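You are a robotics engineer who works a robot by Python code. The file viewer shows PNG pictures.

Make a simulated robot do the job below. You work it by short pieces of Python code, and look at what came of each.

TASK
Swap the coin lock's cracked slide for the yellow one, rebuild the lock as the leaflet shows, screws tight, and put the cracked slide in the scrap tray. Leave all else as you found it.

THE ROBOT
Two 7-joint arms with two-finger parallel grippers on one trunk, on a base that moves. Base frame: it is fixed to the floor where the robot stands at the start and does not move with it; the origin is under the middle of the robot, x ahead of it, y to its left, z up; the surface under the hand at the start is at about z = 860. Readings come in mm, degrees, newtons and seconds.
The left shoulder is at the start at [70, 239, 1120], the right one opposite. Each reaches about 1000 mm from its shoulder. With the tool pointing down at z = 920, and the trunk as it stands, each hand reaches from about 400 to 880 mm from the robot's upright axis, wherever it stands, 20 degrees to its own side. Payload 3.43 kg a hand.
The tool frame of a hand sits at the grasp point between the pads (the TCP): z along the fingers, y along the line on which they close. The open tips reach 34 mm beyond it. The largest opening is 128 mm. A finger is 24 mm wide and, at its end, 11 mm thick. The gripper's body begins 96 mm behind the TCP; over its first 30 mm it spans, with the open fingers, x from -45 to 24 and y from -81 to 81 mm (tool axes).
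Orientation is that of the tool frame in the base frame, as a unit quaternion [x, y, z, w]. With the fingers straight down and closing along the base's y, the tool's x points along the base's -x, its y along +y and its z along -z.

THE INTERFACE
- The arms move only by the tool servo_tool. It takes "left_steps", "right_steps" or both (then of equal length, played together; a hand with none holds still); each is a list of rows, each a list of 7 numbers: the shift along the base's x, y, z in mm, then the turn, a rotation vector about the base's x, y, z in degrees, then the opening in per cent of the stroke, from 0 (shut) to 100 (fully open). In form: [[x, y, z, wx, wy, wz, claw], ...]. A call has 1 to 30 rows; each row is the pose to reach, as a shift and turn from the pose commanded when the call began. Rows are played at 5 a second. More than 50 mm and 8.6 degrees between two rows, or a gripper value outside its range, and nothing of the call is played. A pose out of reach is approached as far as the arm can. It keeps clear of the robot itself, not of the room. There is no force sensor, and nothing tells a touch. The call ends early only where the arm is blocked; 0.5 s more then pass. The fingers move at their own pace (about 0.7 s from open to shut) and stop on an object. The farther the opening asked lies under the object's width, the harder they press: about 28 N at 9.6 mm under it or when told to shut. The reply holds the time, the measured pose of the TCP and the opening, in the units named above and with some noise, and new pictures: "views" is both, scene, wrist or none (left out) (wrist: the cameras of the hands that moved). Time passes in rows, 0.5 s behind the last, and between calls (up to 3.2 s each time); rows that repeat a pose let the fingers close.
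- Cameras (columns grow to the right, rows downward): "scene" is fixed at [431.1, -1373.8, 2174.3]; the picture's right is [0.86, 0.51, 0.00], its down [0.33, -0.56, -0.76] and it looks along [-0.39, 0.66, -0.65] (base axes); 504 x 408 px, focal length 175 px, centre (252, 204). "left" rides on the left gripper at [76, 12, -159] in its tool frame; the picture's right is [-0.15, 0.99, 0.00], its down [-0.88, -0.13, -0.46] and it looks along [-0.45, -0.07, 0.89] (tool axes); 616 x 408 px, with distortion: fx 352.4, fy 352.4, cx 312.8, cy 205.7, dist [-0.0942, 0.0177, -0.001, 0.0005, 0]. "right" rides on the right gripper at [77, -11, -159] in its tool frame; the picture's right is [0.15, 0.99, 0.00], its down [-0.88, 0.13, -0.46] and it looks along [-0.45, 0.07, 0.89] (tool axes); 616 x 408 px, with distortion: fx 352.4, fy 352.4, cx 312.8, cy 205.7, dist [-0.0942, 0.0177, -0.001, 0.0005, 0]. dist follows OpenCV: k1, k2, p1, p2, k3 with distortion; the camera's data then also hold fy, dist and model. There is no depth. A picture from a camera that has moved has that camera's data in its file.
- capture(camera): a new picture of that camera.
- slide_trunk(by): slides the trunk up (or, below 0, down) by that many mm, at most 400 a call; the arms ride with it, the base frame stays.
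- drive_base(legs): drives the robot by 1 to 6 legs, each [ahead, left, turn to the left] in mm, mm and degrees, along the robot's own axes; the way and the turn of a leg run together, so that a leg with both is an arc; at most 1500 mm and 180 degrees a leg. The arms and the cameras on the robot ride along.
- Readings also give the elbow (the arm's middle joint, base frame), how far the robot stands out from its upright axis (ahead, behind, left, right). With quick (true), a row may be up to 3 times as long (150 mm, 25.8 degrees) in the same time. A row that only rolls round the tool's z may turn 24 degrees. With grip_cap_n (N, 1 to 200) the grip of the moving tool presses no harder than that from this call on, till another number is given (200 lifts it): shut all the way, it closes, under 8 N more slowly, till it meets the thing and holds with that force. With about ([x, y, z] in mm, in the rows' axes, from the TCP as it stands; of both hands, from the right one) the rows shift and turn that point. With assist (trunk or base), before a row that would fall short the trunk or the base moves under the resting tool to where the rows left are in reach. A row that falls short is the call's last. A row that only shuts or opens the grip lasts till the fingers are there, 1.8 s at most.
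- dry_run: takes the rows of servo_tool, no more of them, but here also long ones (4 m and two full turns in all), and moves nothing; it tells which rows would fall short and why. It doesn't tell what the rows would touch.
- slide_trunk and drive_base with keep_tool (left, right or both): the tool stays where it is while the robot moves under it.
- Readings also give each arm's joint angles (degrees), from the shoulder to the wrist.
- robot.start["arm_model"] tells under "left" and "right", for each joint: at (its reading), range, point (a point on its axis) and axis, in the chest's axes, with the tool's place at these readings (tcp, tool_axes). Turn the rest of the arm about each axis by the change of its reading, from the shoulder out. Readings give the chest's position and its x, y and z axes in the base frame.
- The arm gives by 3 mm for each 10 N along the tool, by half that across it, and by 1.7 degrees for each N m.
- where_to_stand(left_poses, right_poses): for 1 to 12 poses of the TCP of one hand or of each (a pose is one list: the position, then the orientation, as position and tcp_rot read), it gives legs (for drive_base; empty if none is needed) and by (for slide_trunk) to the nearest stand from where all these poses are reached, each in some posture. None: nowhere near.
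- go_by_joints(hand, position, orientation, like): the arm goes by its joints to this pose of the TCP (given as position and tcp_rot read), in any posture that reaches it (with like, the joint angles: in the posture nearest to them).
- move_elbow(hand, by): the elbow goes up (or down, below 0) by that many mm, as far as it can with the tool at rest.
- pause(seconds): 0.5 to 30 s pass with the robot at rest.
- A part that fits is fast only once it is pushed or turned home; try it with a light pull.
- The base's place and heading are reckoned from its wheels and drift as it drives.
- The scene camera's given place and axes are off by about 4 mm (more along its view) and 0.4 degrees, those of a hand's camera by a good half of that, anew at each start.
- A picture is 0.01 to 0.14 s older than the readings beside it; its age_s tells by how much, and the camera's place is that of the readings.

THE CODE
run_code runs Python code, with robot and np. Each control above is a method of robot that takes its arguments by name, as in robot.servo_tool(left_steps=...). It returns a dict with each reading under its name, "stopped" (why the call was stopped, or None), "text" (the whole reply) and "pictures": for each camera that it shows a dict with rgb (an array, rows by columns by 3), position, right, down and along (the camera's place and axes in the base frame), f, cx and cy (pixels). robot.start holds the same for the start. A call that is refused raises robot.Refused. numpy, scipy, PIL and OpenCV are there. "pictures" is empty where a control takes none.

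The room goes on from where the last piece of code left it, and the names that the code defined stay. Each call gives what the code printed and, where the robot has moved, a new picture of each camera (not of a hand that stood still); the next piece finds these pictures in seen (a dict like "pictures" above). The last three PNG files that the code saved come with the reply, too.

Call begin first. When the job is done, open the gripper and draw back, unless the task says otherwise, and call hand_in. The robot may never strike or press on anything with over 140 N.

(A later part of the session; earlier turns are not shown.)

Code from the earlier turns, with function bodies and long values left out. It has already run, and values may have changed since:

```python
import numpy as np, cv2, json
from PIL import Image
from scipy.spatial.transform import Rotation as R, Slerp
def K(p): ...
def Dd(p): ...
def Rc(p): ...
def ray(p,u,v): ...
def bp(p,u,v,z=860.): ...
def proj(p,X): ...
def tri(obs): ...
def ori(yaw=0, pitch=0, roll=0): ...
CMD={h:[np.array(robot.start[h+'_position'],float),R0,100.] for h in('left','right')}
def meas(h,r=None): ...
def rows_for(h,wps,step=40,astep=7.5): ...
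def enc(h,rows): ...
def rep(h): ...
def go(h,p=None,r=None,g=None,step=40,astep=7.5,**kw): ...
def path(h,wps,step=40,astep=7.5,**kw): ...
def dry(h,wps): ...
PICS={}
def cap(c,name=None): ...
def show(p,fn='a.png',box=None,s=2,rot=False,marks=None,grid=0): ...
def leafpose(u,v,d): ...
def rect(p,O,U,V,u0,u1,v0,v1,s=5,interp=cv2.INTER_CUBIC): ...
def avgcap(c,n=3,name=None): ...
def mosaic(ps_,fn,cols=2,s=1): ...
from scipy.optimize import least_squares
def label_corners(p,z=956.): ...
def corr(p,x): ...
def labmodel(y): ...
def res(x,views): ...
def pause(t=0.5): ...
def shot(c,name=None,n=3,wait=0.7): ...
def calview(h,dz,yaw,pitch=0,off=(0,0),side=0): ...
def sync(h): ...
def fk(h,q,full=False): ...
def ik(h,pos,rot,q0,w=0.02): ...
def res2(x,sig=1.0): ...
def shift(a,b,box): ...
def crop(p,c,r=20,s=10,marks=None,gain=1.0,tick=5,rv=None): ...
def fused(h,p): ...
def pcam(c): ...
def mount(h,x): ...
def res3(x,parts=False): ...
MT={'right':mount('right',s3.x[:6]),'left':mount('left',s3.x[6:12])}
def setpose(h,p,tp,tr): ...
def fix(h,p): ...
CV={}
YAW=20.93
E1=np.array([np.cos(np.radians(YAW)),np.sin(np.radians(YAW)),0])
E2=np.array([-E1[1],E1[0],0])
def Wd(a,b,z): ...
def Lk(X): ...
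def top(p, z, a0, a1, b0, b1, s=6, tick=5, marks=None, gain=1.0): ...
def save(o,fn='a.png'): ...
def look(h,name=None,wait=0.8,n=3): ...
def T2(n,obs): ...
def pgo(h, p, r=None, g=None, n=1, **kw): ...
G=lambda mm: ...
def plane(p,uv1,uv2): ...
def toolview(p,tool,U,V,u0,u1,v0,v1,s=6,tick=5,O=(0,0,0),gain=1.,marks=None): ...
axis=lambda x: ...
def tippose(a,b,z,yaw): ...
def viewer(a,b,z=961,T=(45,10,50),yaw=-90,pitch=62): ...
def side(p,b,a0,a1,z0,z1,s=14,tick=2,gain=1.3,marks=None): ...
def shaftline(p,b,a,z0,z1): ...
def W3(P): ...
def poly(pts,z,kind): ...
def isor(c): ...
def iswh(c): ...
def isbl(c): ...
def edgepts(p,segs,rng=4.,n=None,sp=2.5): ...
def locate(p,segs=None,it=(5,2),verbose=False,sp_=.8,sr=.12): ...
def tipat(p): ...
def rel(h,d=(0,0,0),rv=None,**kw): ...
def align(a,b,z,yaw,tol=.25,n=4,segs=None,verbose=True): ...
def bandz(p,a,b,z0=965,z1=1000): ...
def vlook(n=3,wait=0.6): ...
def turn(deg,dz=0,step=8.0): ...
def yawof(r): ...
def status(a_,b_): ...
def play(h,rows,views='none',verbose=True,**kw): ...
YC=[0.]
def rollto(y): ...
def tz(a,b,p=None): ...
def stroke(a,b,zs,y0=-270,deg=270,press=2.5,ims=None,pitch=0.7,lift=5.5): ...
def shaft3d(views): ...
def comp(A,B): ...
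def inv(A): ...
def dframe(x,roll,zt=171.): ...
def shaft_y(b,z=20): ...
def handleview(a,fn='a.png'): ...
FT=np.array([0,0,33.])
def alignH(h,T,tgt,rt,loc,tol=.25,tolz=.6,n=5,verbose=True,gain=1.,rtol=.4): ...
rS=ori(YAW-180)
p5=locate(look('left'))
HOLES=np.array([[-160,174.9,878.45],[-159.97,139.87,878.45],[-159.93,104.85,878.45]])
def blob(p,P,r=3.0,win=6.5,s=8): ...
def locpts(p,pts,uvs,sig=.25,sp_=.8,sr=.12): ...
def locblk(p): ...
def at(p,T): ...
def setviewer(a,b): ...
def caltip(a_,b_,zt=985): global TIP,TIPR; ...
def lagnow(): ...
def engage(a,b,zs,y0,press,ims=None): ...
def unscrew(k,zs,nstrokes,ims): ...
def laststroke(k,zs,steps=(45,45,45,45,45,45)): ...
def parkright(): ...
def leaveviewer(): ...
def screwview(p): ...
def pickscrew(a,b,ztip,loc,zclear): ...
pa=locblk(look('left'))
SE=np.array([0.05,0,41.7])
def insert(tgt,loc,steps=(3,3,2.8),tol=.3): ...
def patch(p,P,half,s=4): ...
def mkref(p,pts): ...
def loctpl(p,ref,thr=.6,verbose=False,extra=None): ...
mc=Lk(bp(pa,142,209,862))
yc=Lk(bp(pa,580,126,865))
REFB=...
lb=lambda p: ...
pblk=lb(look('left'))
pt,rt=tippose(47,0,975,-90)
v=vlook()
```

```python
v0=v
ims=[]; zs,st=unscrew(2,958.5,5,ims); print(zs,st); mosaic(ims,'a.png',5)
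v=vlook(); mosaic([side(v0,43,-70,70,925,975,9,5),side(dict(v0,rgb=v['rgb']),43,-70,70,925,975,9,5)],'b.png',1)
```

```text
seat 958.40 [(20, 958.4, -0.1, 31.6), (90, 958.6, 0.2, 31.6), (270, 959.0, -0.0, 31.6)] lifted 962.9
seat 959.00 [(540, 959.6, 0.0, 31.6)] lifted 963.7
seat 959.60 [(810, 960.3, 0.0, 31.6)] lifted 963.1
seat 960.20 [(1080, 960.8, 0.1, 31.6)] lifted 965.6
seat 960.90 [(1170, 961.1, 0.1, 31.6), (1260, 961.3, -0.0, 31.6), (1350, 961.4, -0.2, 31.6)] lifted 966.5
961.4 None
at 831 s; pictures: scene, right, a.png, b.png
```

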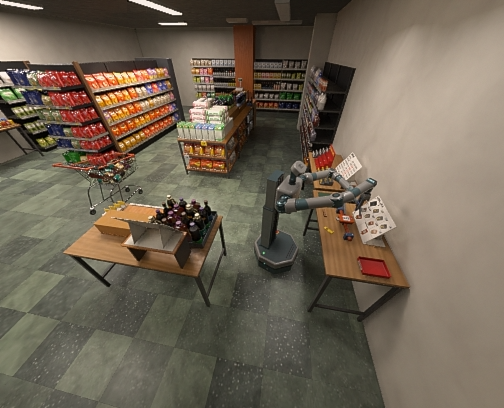

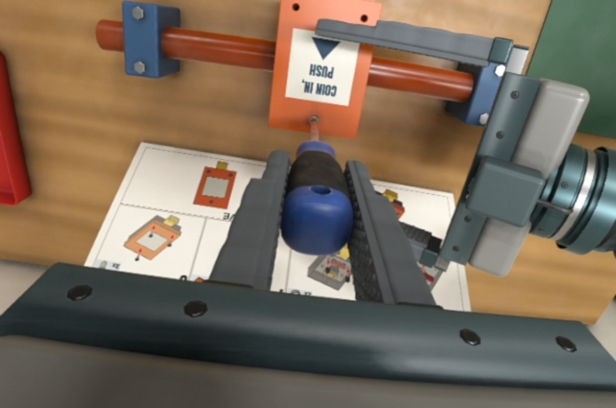

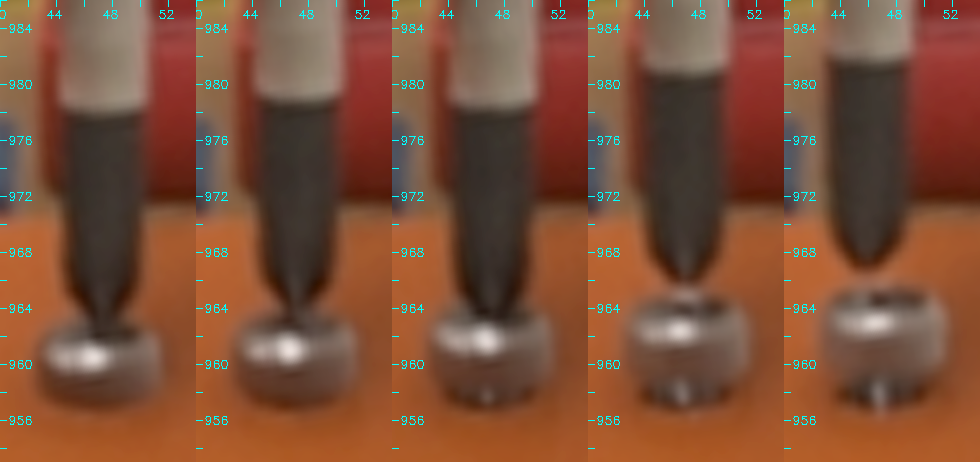

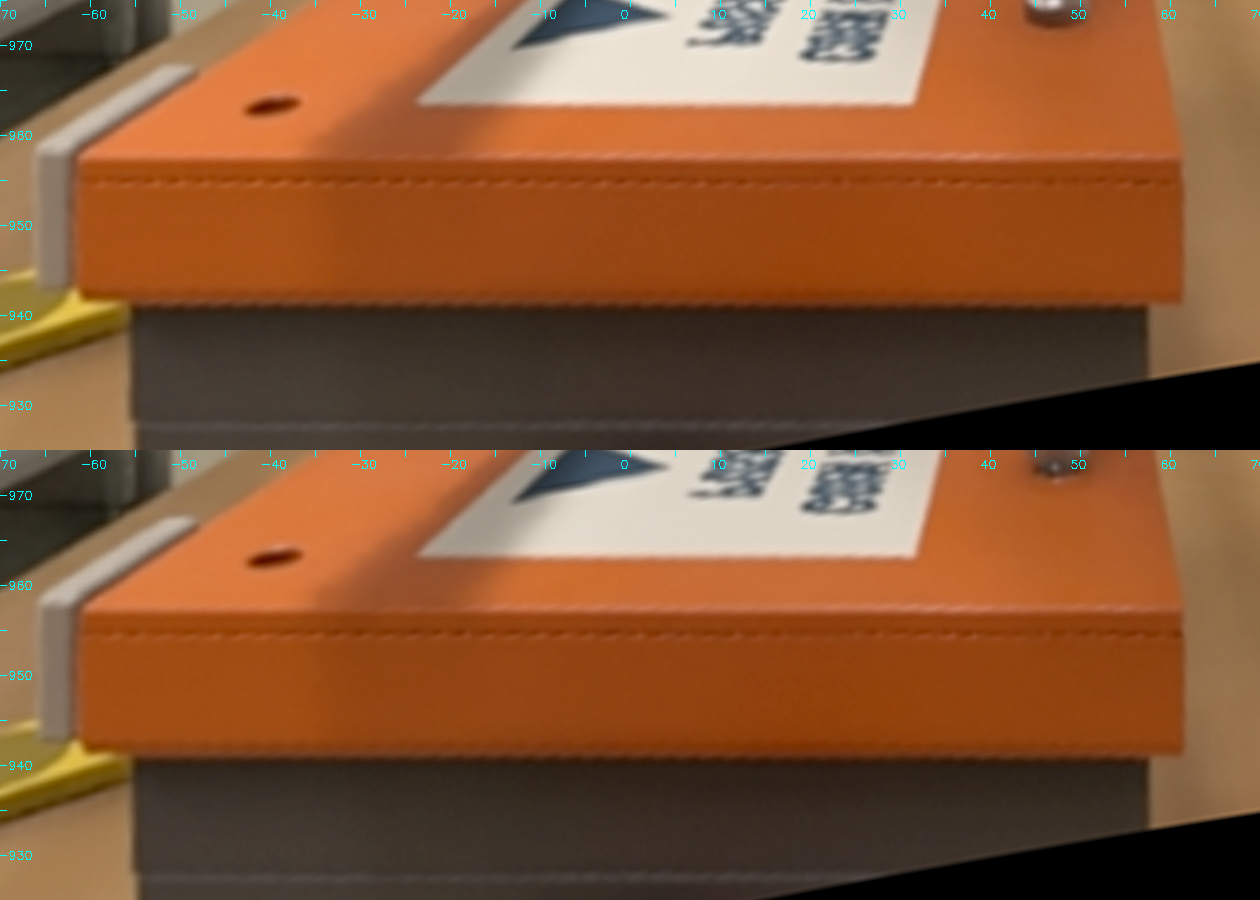

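```python
rel('right',(0,0,2))
laststroke(2,zs,(60,45,45,30,30))
```

```text
seat 961.5
1410 961.7 -0.06 31.6
1455 961.8 -0.24 31.6
1500 961.8 0.03 31.6
1530 961.8 -0.13 31.6
1560 961.8 0.04 31.6
at 854 s; pictures: scene, right, a.png
```

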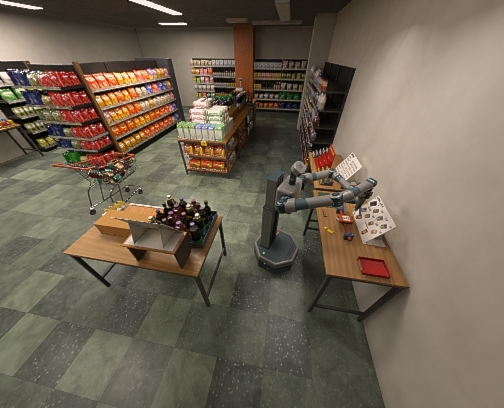

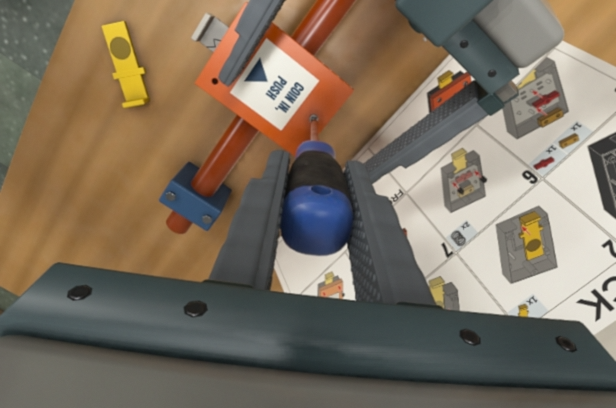

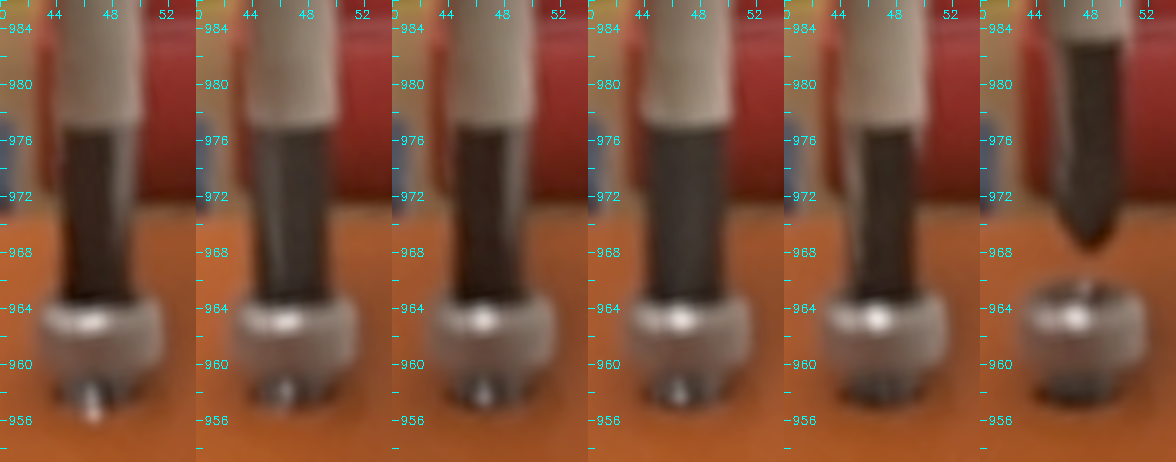

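```python
leaveviewer(); parkright()
rS=ori(YAW)
path('left',[(Wd(20,50,1060),ori(YAW-45,20),G(18)),(Wd(47,0,1030),rS,None),(Wd(47,0,1002),rS,None)],step=30,verbose=False)
ps3=pickscrew(47,0,959.8,locate,0)
mosaic([crop(q,(313,165),24,9,gain=1.5) for q in ps3],'a.png',3)
```

```text
[-0.07  0.56  0.55]
tips [ 47.79  -0.1  959.54]
8.2 [ 47.43  -0.07 959.6 ]
8.2 [ 47.27  -0.15 962.37]
at 879 s; pictures: scene, right, left, a.png
```

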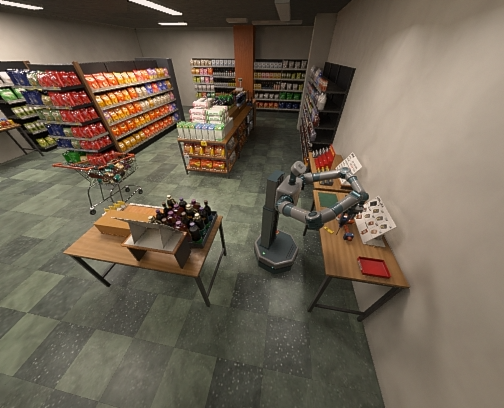

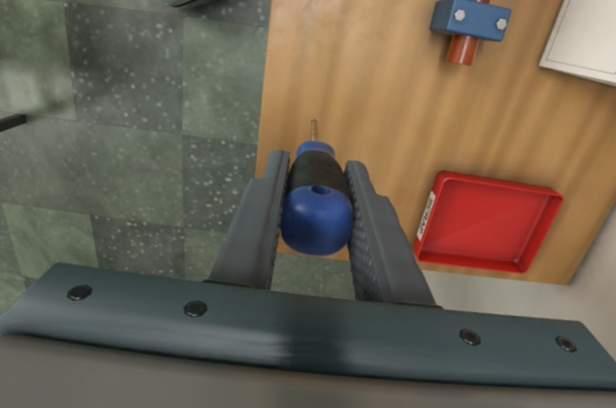

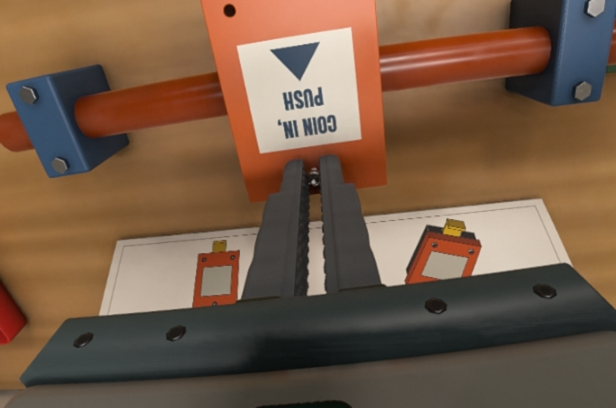

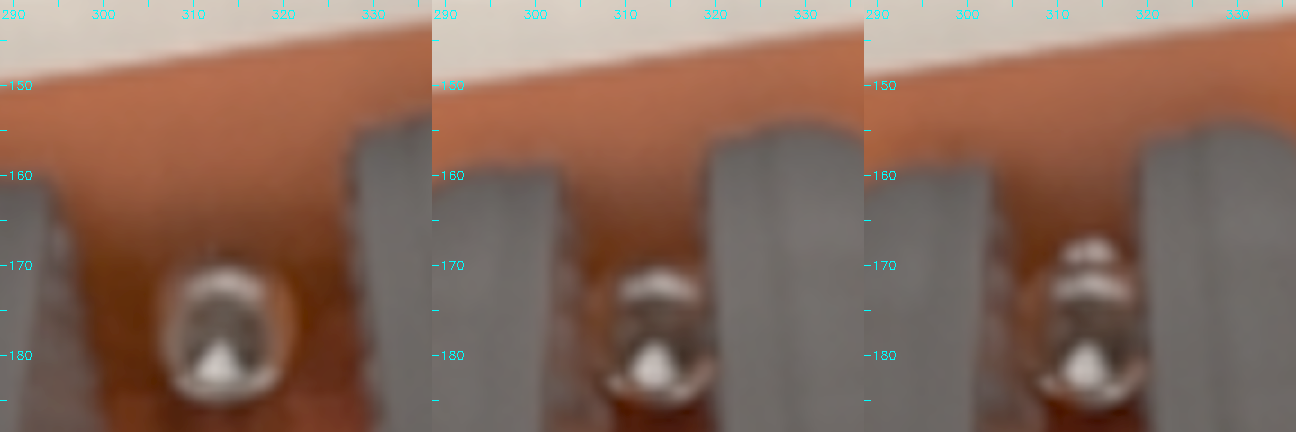

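```python
rel('left',(0,0,8),step=1.5); rel('left',(0,0,25),step=5)
rS=ori(YAW-180)
path('left',[(Wd(-60,80,1035),ori(YAW-90),None),(Wd(-160,140,1025),rS,None),(Wd(-160,140,878.45+41.7+25),rS,None)],step=25,verbose=False)
pa=loctpl(look('left'),REFB,verbose=True); save(np.vstack([screwview(p5),screwview(pa)]),'a.png'); print(pa['n'],blob(pa,HOLES[1],2.9))
REFB2=mkref(pa,[(-160.1,175.6,882.3,7),(-160.8,105.4,882.3,7),(-145,194.5,878.45,6),(-145,85,878.45,5),(*mc,8)])
save(top(pa,878.45,-180,-140,80,200,10,marks=HOLES[:,:2],gain=1.4),'b.png')
```

```text
[ 1.06 -0.27 -0.75  0.01 -0.02  0.01] [(0.94, [-0.22, -0.27]), (0.46, None), (0.48, None), (0.83, [0.17, 0.4]), (0.55, None), (0.98, [-0.0, -0.36])]
3 (array([-160.08,  139.83,  878.45]), np.float64(2.7905092712795363), np.float64(1.0))
at 890 s; pictures: scene, left, a.png, b.png
```

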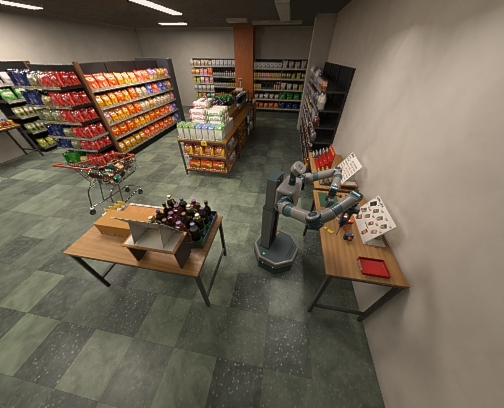

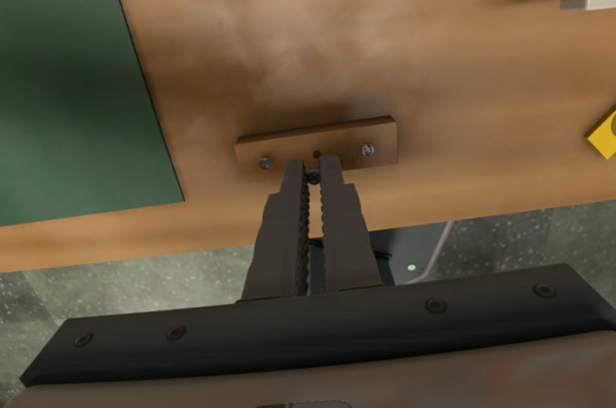

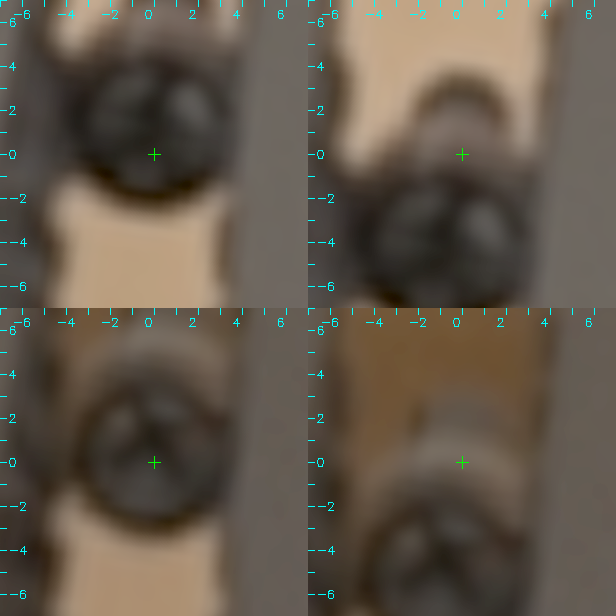

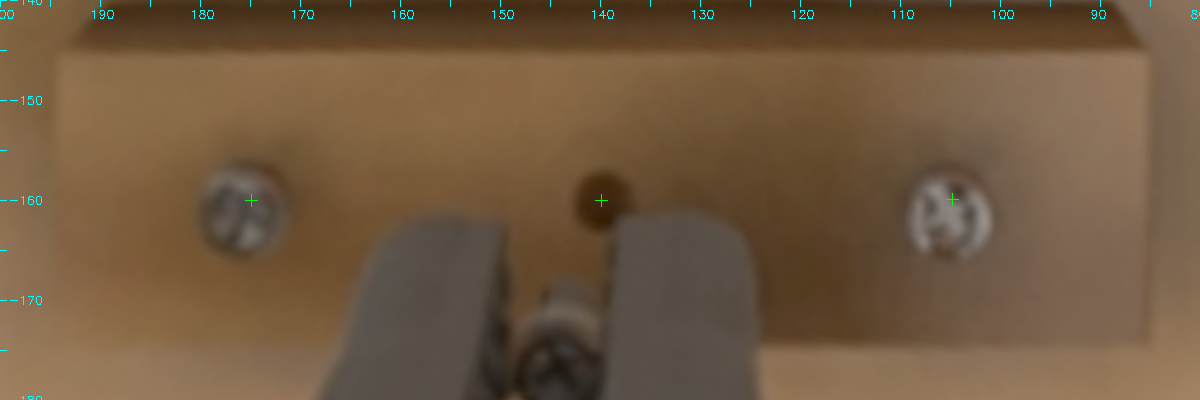

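```python
SE=np.array([0.35,0.1,41.7]); lb2=lambda p:loctpl(p,REFB2)
insert(HOLES[1]+[-0.1,0,0],lb2)
```

```text
err [ 0.44 -0.33  0.45] 4
[-0.34  0.34 -2.05] 8.2
[ 0.62 -0.03 -4.67] 8.2
[ 0.    0.23 -7.02] 8.2
at 903 s; pictures: scene, left, a.png
```

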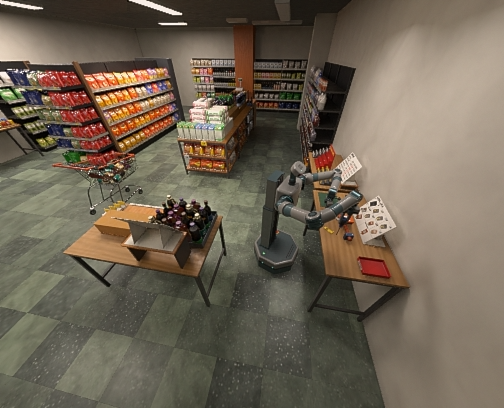

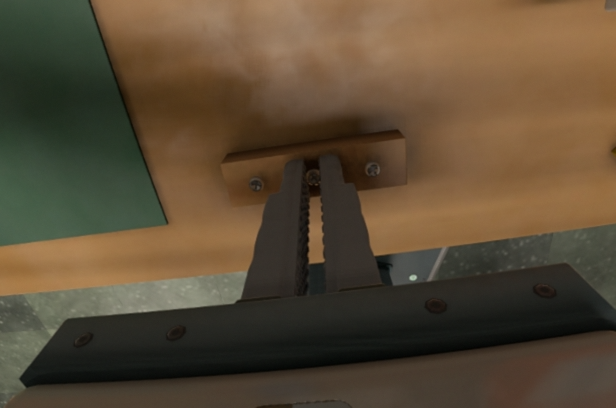

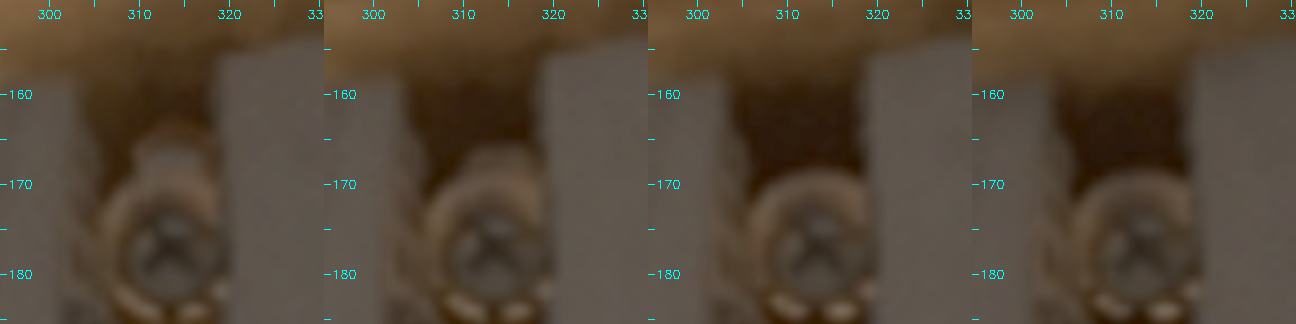

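```python
go('left',g=G(18),verbose=False); pause(.5); rel('left',(0,0,25),step=8)
go('left',Wd(-160,140,960),rS,100,verbose=False); pblk=lb2(look('left')); save(top(pblk,882.3,-180,-140,80,200,6,marks=HOLES[:,:2],gain=1.4),'b.png')
path('left',[(Wd(-120,300,1050),ori(YAW-90),None),(Wd(-100,390,1040),ori(YAW),None)],verbose=False)
pm=look('left','mat'); save(top(pm,862,-230,80,180,600,2,20),'a.png')
path('left',[(Wd(-30,60,1060),ori(YAW),G(104)),(Wd(0,0,1010),ori(YAW),None)],verbose=False)
rS=ori(YAW); p=alignH('left',FT,(0,0,970),rS,locate,n=3); PICS['lidhover']=p
```

```text
align 0 [ 0.05 -1.45 -9.34] [ 0.14  0.35 -0.15] 96
 align 1 [0.05 0.38 0.21] [-0.02 -0.31  0.16] 96
 align 2 [-0.04  0.35  0.18] [-0.02 -0.31  0.16] 96
 align 3 [-0.02  0.37  0.2 ] [-0.02 -0.31  0.16] 96
at 923 s; pictures: scene, left, b.png, a.png
```

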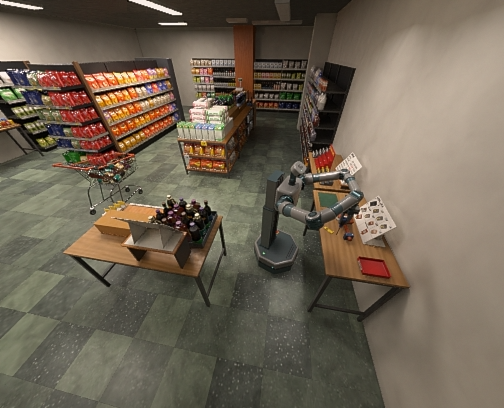

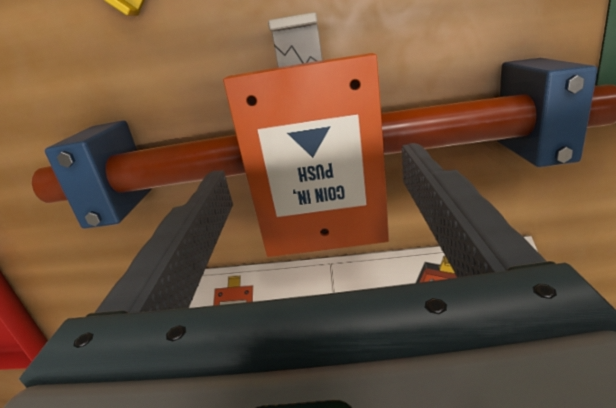

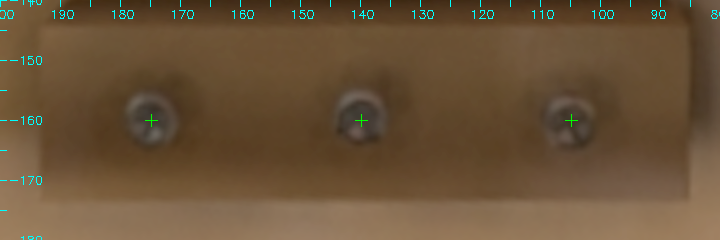

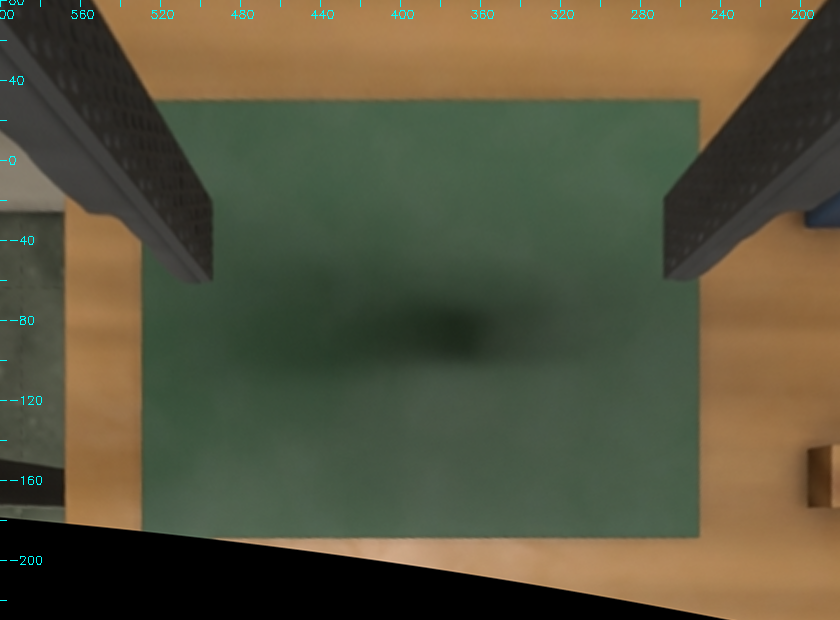

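```python
q1,q2=CV['left'][1],CV['left'][13]
BOLT=[]
for u1,u2 in [((65.5,158.5),(564,67)),((92,218),(None,None)),((575.5,83.5),(101,201)),((564.5,153.5),(74.5,144))]:
    pass
obs={'RF':[(p,65.5,158.5),(q2,555.5,136)],'RB':[(p,92,218),(q2,564,67)],'LF':[(p,575.5,83.5),(q2,101,201)],'LB':[(p,564.5,153.5),(q2,74.5,144)]}
for k,o in obs.items():
    X,e=tri(o); BOLT.append(Lk(X)); print(k,Lk(X),e)
rel('left',(0,0,-26),step=8); pg=locate(look('left'),verbose=True); print(at(pg,FT))
mosaic([top(q,np.mean(BOLT,0)[2],P[0]-10,P[0]+10,P[1]-10,P[1]+10,10,marks=[P[:2]]) for q in(pg,q2,CV['right'][1]) for P in BOLT],'a.png',4)
```

```text
RF [ -25.44 -179.74  930.84] [0.43, 0.43]
RB [  24.16 -179.58  931.35] [0.07, 0.07]
LF [-25.11 179.92 930.51] [0.57, 0.57]
LB [ 24.36 179.8  931.03] [0.32, 0.32]
loc 96 rms 0.06 [ 0.68  0.12  0.76  0.03 -0.03 -0.08]
[  0.61   0.13 943.41]
Traceback (most recent call last):
  File "code84", line 10, in <module>
    mosaic([top(q,np.mean(BOLT,0)[2],P[0]-10,P[0]+10,P[1]-10,P[1]+10,10,marks=[P[:2]]) for q in(pg,q2,CV['right'][1]) for P in BOLT],'a.png',4)
    ~~~~~~^^^^^^^^^^^^^^^^^^^^^^^^^^^^^^^^^^^^^^^^^^^^^^^^^^^^^^^^^^^^^^^^^^^^^^^^^^^^^^^^^^^^^^^^^^^^^^^^^^^^^^^^^^^^^^^^^^^^^^^^^^^^^^^^^^^^^
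  File "code10", line 19, in mosaic
    o=np.vstack([np.hstack(ims[i:i+cols]) for i in range(0,len(ims),cols)])
                 ~~~~~~~~~^^^^^^^^^^^^^^^
ValueError: all the input array dimensions except for the concatenation axis must match exactly, but along dimension 0, the array at index 0 has size 200 and the array at index 1 has size 201
at 925 s; pictures: scene, left
```

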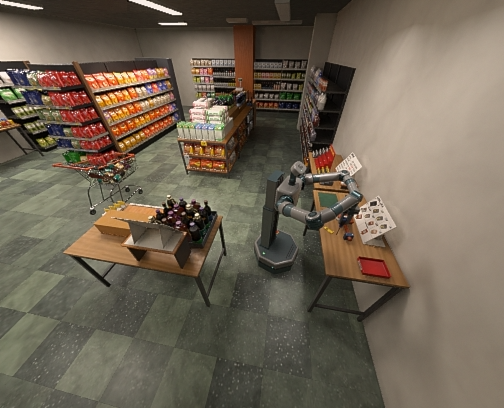

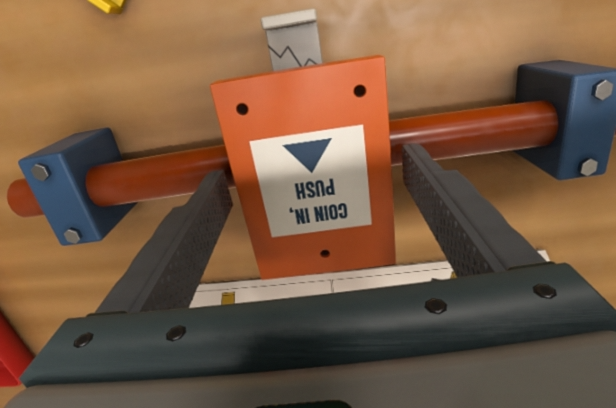

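```python
def mosaic(ps_,fn,cols=2,s=1):
    ims=[q['rgb'] if isinstance(q,dict) else q for q in ps_]
    H=max(i.shape[0] for i in ims);W=max(i.shape[1] for i in ims)
    ims=[np.pad(i,((0,H-i.shape[0]),(0,W-i.shape[1]),(0,0))) for i in ims]
    while len(ims)%cols: ims.append(np.zeros_like(ims[0]))
    o=np.vstack([np.hstack(ims[i:i+cols]) for i in range(0,len(ims),cols)])
    if s!=1:o=cv2.resize(o,None,fx=s,fy=s,interpolation=cv2.INTER_CUBIC)
    Image.fromarray(np.ascontiguousarray(o)).save(fn)
BOLTP=[(*P,8) for P in BOLT]
REFL0=mkref(PICS['lidhover'],BOLTP); REFL1=mkref(pg,BOLTP)
go('left',g=0,grip_cap_n=20,verbose=False); pg2=look('left',wait=1.2); l1=locate(pg2); l2=loctpl(pg2,REFL1,verbose=True); print(meas('left')[2],at(l1,FT),at(l2,FT))
LIDGRIP=l2
for d in(3,6,12):
    rel('left',(0,0,d),step=1.5); q=look('left'); l2=loctpl(q,REFL1); print(at(l2,FT),shift(pg2,q,(265,125,365,225)),meas('left')[2],l2['n'])
rel('left',(0,0,30),step=5); q=look('left')
```

```text
[ 0.64 -0.28  0.26 -0.02 -0.07 -0.05] [(0.99, [0.02, 0.04]), (0.99, [0.0, 0.0]), (0.95, [-0.05, 0.17]), (1.0, [0.03, -0.22])]
86.6 [  0.38   0.09 943.43] [  0.79   0.31 943.3 ]
[  0.53   0.09 946.82] [-0.03  0.01] 86.6 4
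[  0.18  -0.41 952.26] [-0.03 -0.  ] 86.6 4
[  0.74  -0.2  964.88] [-0.03 -0.01] 86.6 4
at 937 s; pictures: scene, left
```

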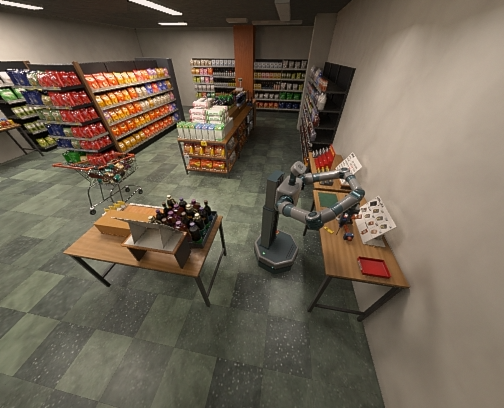

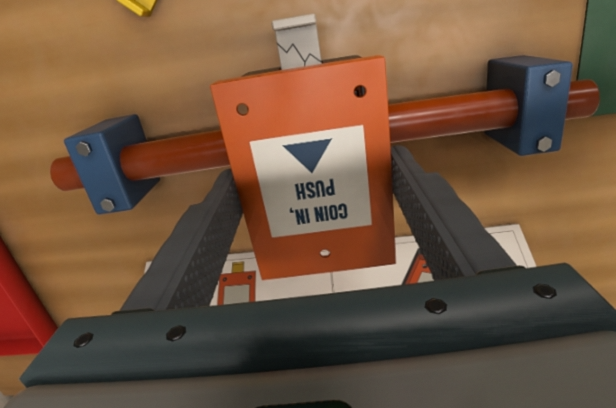

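```python
LIDPOS=(-70,465)
path('left',[(Wd(0,0,1050),rS,None),(Wd(-70,300,1040),rS,None),(Wd(*LIDPOS,960),rS,None),(Wd(*LIDPOS,33+874),rS,None)],step=25,verbose=False)
pgo('left',Wd(*LIDPOS,33+872),rS)
for i in range(4):
    rel('left',(0,0,-2.5),step=2.5); q=look('left'); print(at(q,FT),Lk(CMD['left'][0])[2]-33,shift(pg2,q,(265,125,365,225)))
```

```text
[-69.96 464.12 869.83] 869.5 [-0.04 -0.13]
[-70.36 464.25 866.96] 867.0 [-0.04 -0.16]
[-70.53 464.39 864.37] 864.5 [-0.03 -0.1 ]
[-70.57 464.42 864.24] 862.0 [-0.06 -0.08]
at 950 s; pictures: scene, left
```

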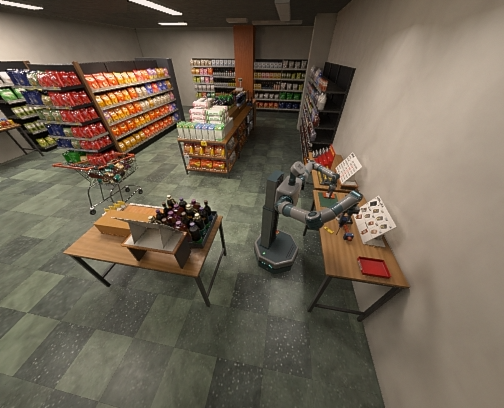

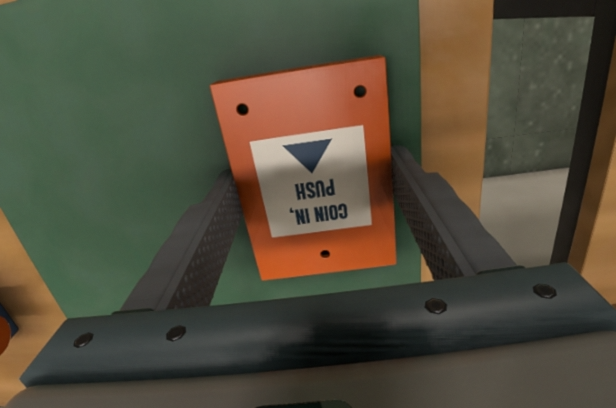

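```python
rel('left',(0,0,2)); go('left',g=G(104),verbose=False); pause(.6); LIDDOWN=Lk(CMD['left'][0])
rel('left',(0,0,60),step=15)
path('left',[(Wd(-60,300,1040),rS,100),(Wd(10,0,1030),rS,None),(Wd(10,0,1003),rS,None)],step=30,verbose=False)
lL=lambda p:loctpl(p,REFL0)
OP=[lL(look('left',n=5))]
for yw,pi,pos in[(0,-22,(45,0,1005)),(-90,0,(0,-10,1003)),(-90,-22,(0,-45,1005)),(-180,0,(-10,0,1003)),(-180,-22,(-45,0,1005))]:
    go('left',Wd(*pos),ori(YAW+yw,pi),verbose=False); OP.append(loctpl(look('left',n=5),REFL0,thr=.55,verbose=True))
mosaic([top(q,942,-90,65,-48,48,6,gain=1.5) for q in(OP[0],OP[1])],'a.png')
mosaic([top(q,942,-90,65,-48,48,6,gain=1.5) for q in(OP[3],OP[5])],'b.png')
```

```text
[ 0.48  0.28  1.05  0.05  0.02 -0.05] [(0.84, [-0.18, 0.02]), (0.72, [0.13, 0.11]), (0.84, [0.01, -0.12]), (0.83, [-0.03, -0.0])]
no templates
no templates
[ 0.58  0.13  0.82 -0.01 -0.02 -0.  ] [(0.73, [-0.11, 0.07]), (0.73, [0.06, 0.04]), (0.74, [-0.21, -0.15]), (0.71, [0.13, -0.0])]
[ 0.67  0.02  0.76  0.03  0.02 -0.06] [(0.94, [-0.26, 0.07]), (0.88, [0.16, 0.03]), (0.86, [-0.06, -0.16]), (0.88, [0.01, 0.03])]
at 973 s; pictures: scene, left, a.png, b.png
```

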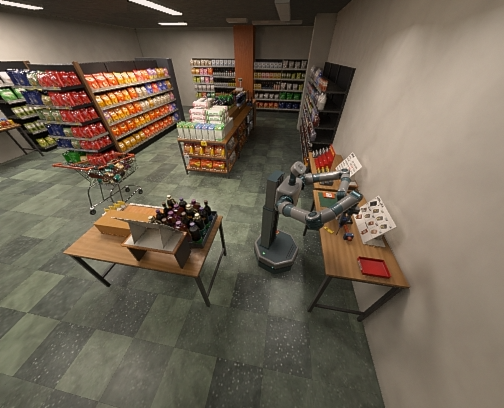

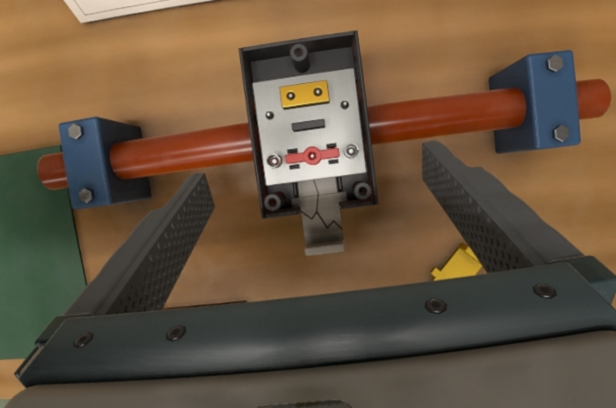

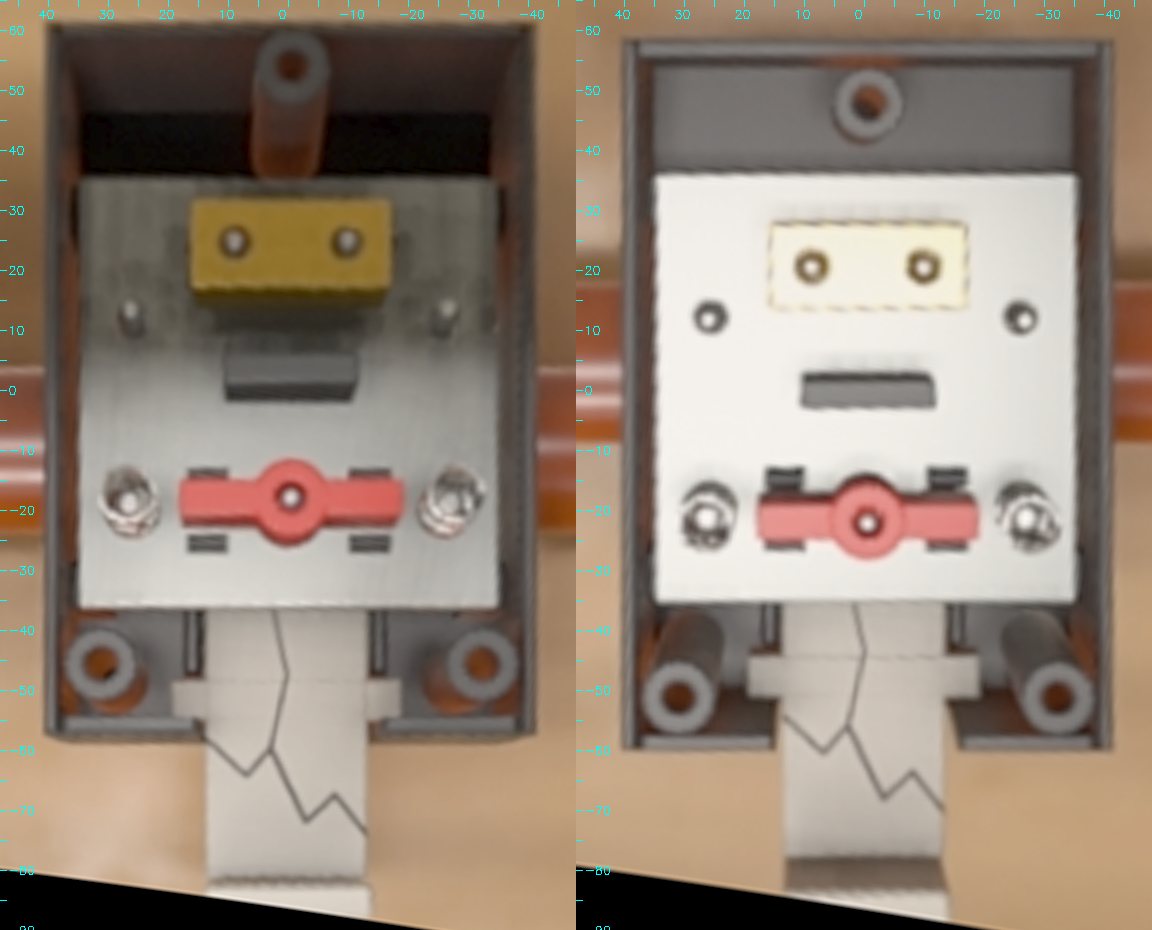

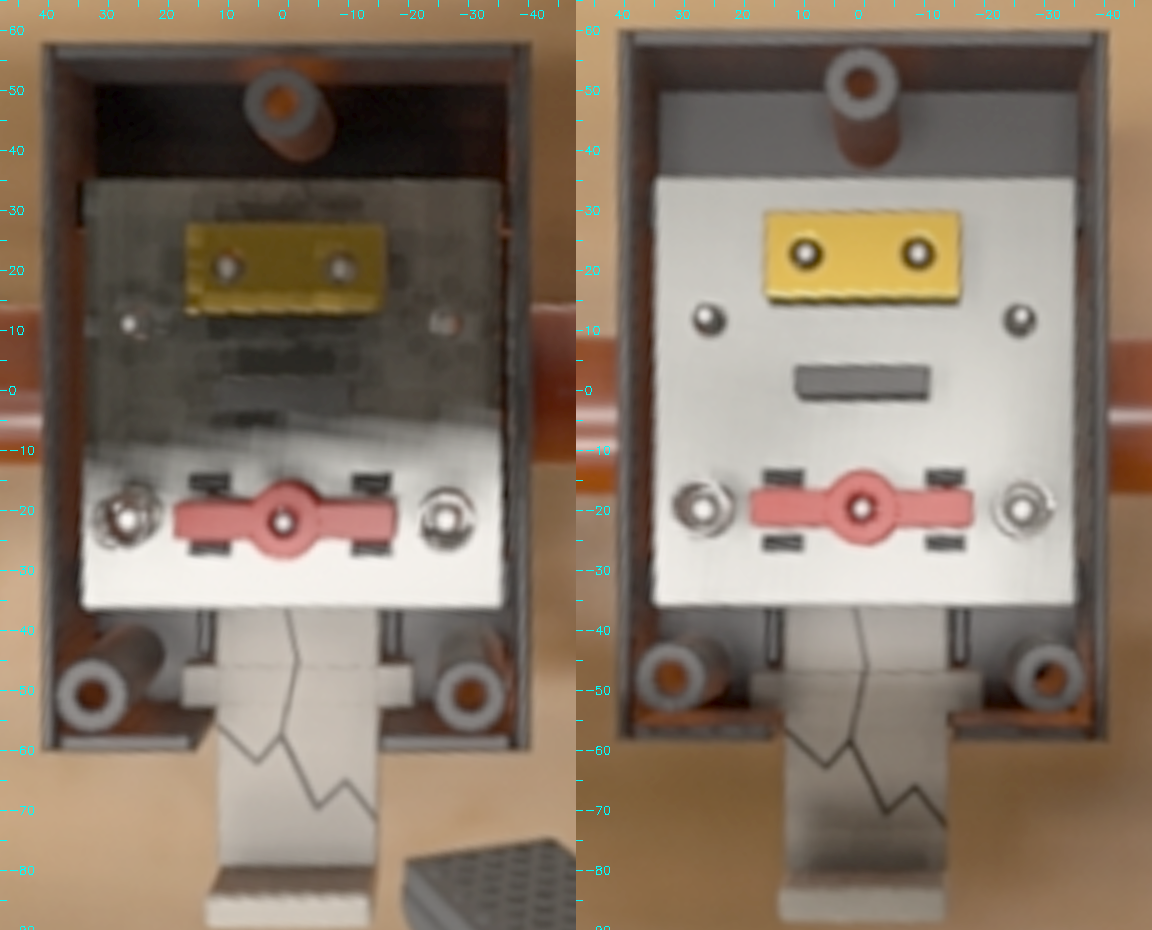

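```python
REFL2=mkref(OP[4],BOLTP); REFL3=mkref(OP[5],BOLTP)
go('left',Wd(-20,0,1040),ori(YAW-135),verbose=False)
pv,rv=viewer(0,0,945,T=(50,10,25),yaw=-90,pitch=35); print(Lk(pv),Lk(pv+rv.apply([12,64,33])))
path('left',[(pv+[0,0,25],rv,None),(pv,rv,None)],verbose=False); o1=look('left',n=5)
pv,rv=viewer(0,0,945,T=(50,10,25),yaw=0,pitch=30); print(Lk(pv),Lk(pv+rv.apply([12,64,33])))
path('left',[(pv+[0,0,40],rv,None),(pv,rv,None)],verbose=False); o2=look('left',n=5)
mosaic([crop(q,proj(q,Wd(-5,0,945))[0],130,5,gain=1.4,tick=10,rv=80)[::-1,::-1] for q in(o1,o2)],'a.png',1)
```

```text
[-10.   -26.62 994.16] [ 54.   -35.72 960.24]
[ 30.8  -10.   991.65] [ 36.91  54.   957.07]
at 982 s; pictures: scene, left, a.png
```

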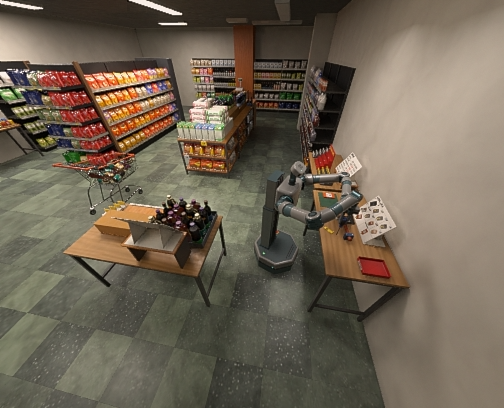

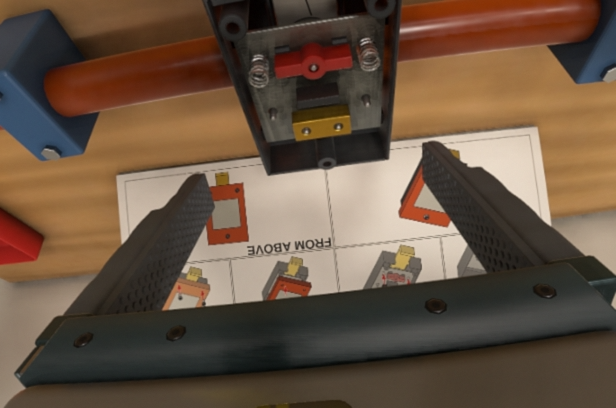

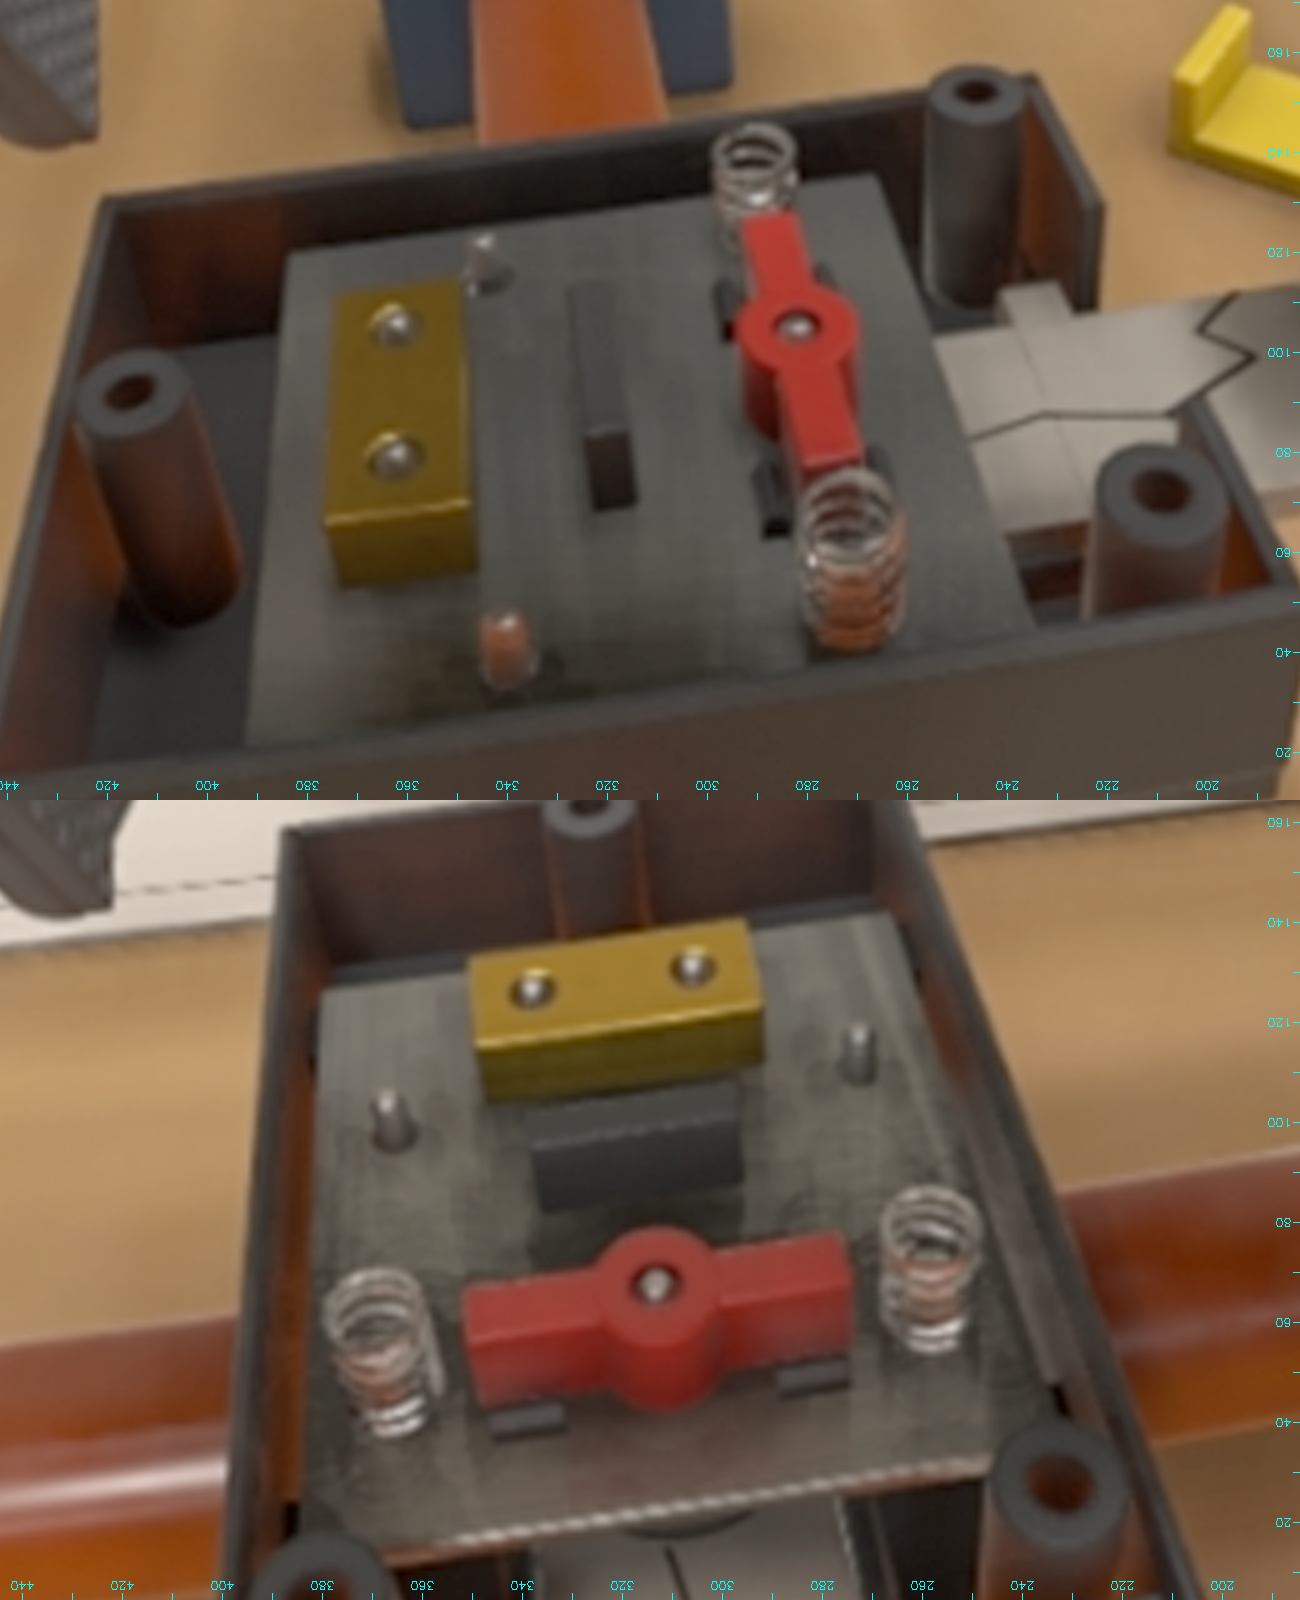

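```python
def px(q,x,y,z=942,b1=48,a1=65,s=6): return (q,*proj(q,Wd(a1-y/s,b1-x/s,z))[0])
F={'rear post':[(292,66),(868-576,103),(861-576,84)],'FL post':[(101,664),(679-576,697),(671-576,677)],'FR post':[(482,664),(1058-576,697),(1047-576,677)],
'brass pinL':[(234,241),(812-576,267),(806-576,253)],'brass pinR':[(347,241),(924-576,267),(918-576,253)],'brass BL corner':[(191,199),(769-576,223),(765-576,212)],'brass BR':[(390,199),(968-576,224),(960-576,212)],
'rocker pin':[(290,497),(867-576,523),(861-576,508)],'rocker L front':[(180,519),(757-576,543),(751-576,526)],'pinL tip':[(131,307),(709-576,317),(707-576,317)],'pinR tip':[(449,307),(1022-576,318),(1020-576,317)],
'plate FL':[(80,606),(655-576,603),(655-576,604)],'plate BR':[(497,177),(1076-576,175),(1074-576,178)],'rib BL':[(225,353),(802-576,381),(796-576,368)],'rib FR':[(357,381),(935-576,407),(929-576,394)],
'spring L pin':[(129,501),(707-576,520),(703-576,509)],'spring R pin':[(451,501),(1026-576,521),(1022-576,510)],'case BL':[(48,24),(624-576,41),(619-576,31)],'case FR':[(536,733),(1113-576,750),(1109-576,741)],
'ear L back':[(172,679),(748-576,653),(751-576,674)],'ear R back':[(402,680),(979-576,654),(980-576,673)],'crack':[(333,821),(884-576,799),(886-576,813)]}
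for k,v in F.items():
    X,e=tri([px(q,*u) for q,u in zip((OP[0],OP[1],OP[5]),v)]); print(k,Lk(X),e)
print([Lk(q['position']) for q in OP])
```

```text
rear post [ 46.98  -0.12 954.37] [0.1, 0.11, 0.18]
FL post [-47.01  29.92 954.12] [0.07, 0.19, 0.12]
FR post [-46.98 -29.92 954.34] [0.12, 0.34, 0.43]
brass pinL [ 20.91   8.87 951.04] [0.16, 0.21, 0.11]
brass pinR [ 20.9   -9.14 951.07] [0.1, 0.17, 0.13]
brass BL corner [ 27.9   15.71 950.12] [0.28, 0.15, 0.29]
brass BR [ 27.71 -16.05 950.75] [0.13, 0.37, 0.35]
rocker pin [-20.08   0.   951.38] [0.08, 0.15, 0.09]
rocker L front [-23.27  17.64 950.91] [0.19, 0.17, 0.3]
pinL tip [ 12.19  25.73 945.27] [0.41, 0.28, 0.61]
pinR tip [ 12.05 -25.91 945.82] [0.42, 0.3, 0.58]
plate FL [-35.77  34.92 940.98] [0.15, 0.03, 0.14]
plate BR [ 35.75 -35.17 941.25] [0.22, 0.31, 0.22]
rib BL [  2.6   10.39 951.76] [0.21, 0.2, 0.35]
rib FR [ -1.59 -10.84 951.12] [0.24, 0.24, 0.24]
spring L pin [-20.14  25.81 948.88] [0.17, 0.14, 0.04]
spring R pin [-20.25 -25.92 949.27] [0.07, 0.05, 0.12]
case BL [ 57.51  39.31 948.06] [0.15, 0.1, 0.24]
case FR [-57.65 -40.05 948.28] [0.18, 0.16, 0.16]
ear L back [-47.43  19.89 931.54] [0.33, 0.29, 0.61]
ear R back [-47.46 -20.11 931.84] [0.23, 0.32, 0.54]
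crack [-71.43  -5.04 935.66] [2.97, 1.49, 1.55]
[array([ -70.65,    9.42, 1165.12]), array([  32.74,    8.68, 1184.41]), array([  10.04,   69.29, 1162.86]), array([  10.02,  -30.15, 1183.88]), array([  70.31,   -9.1 , 1164.74]), array([ -31.67,  -10.52, 1185.32])]
at 982 s; pictures: none, as the robot has not moved
```

```python
rS=ori(YAW-180)
go('left',CMD['left'][0]+[0,0,50],verbose=False)
path('left',[(Wd(0,0,1040),ori(YAW-45),None),(Wd(0,0,1030),rS,G(26)),(Wd(0,0,995),rS,None)],verbose=False)
CASEP=[(47,0,954.4,8),(57.6,39.6,948.2,5),(57.6,-39.6,948.2,5)]
FRONTP=[(-47,30,954.3,7),(-47,-30,954.3,7)]
REFC=mkref(OP[4],BOLTP+CASEP)
lc=lambda p:loctpl(p,REFC)
p=alignH('left',FT,(0,0,958),rS,lc,n=4,tol=.3)
print([blob(p,P[:3],2.75)[0] for P in CASEP[:1]])
tp,tr=p['tool']
fm=[Lk(tp+tr.apply([sx*11.5,sy*w,33]))[:2] for sx in(-1,1) for sy in(-1,1) for w in(13.6,24.6)]
mosaic([top(p,951,-60,62,-45,45,7,gain=1.6),top(OP[5],948,-60,62,-45,45,7,gain=1.4,marks=fm)],'a.png')
```

```text
align 0 [-0.07  0.63 -4.04] [ 0.09  0.01 -0.34] 7
 align 1 [ 0.09  0.45 -0.04] [ 0.1   0.01 -0.35] 7
 align 2 [-0.27 -0.68 -0.1 ] [ 0.09 -0.01 -0.33] 7
 align 3 [-0.09 -0.84  0.82] [ 0.07 -0.   -0.34] 7
 align 4 [-0.1  -0.03 -0.18] [ 0.1  -0.01 -0.34] 7
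[array([ 46.96,  -1.12, 954.4 ])]
at 996 s; pictures: scene, left, a.png
```

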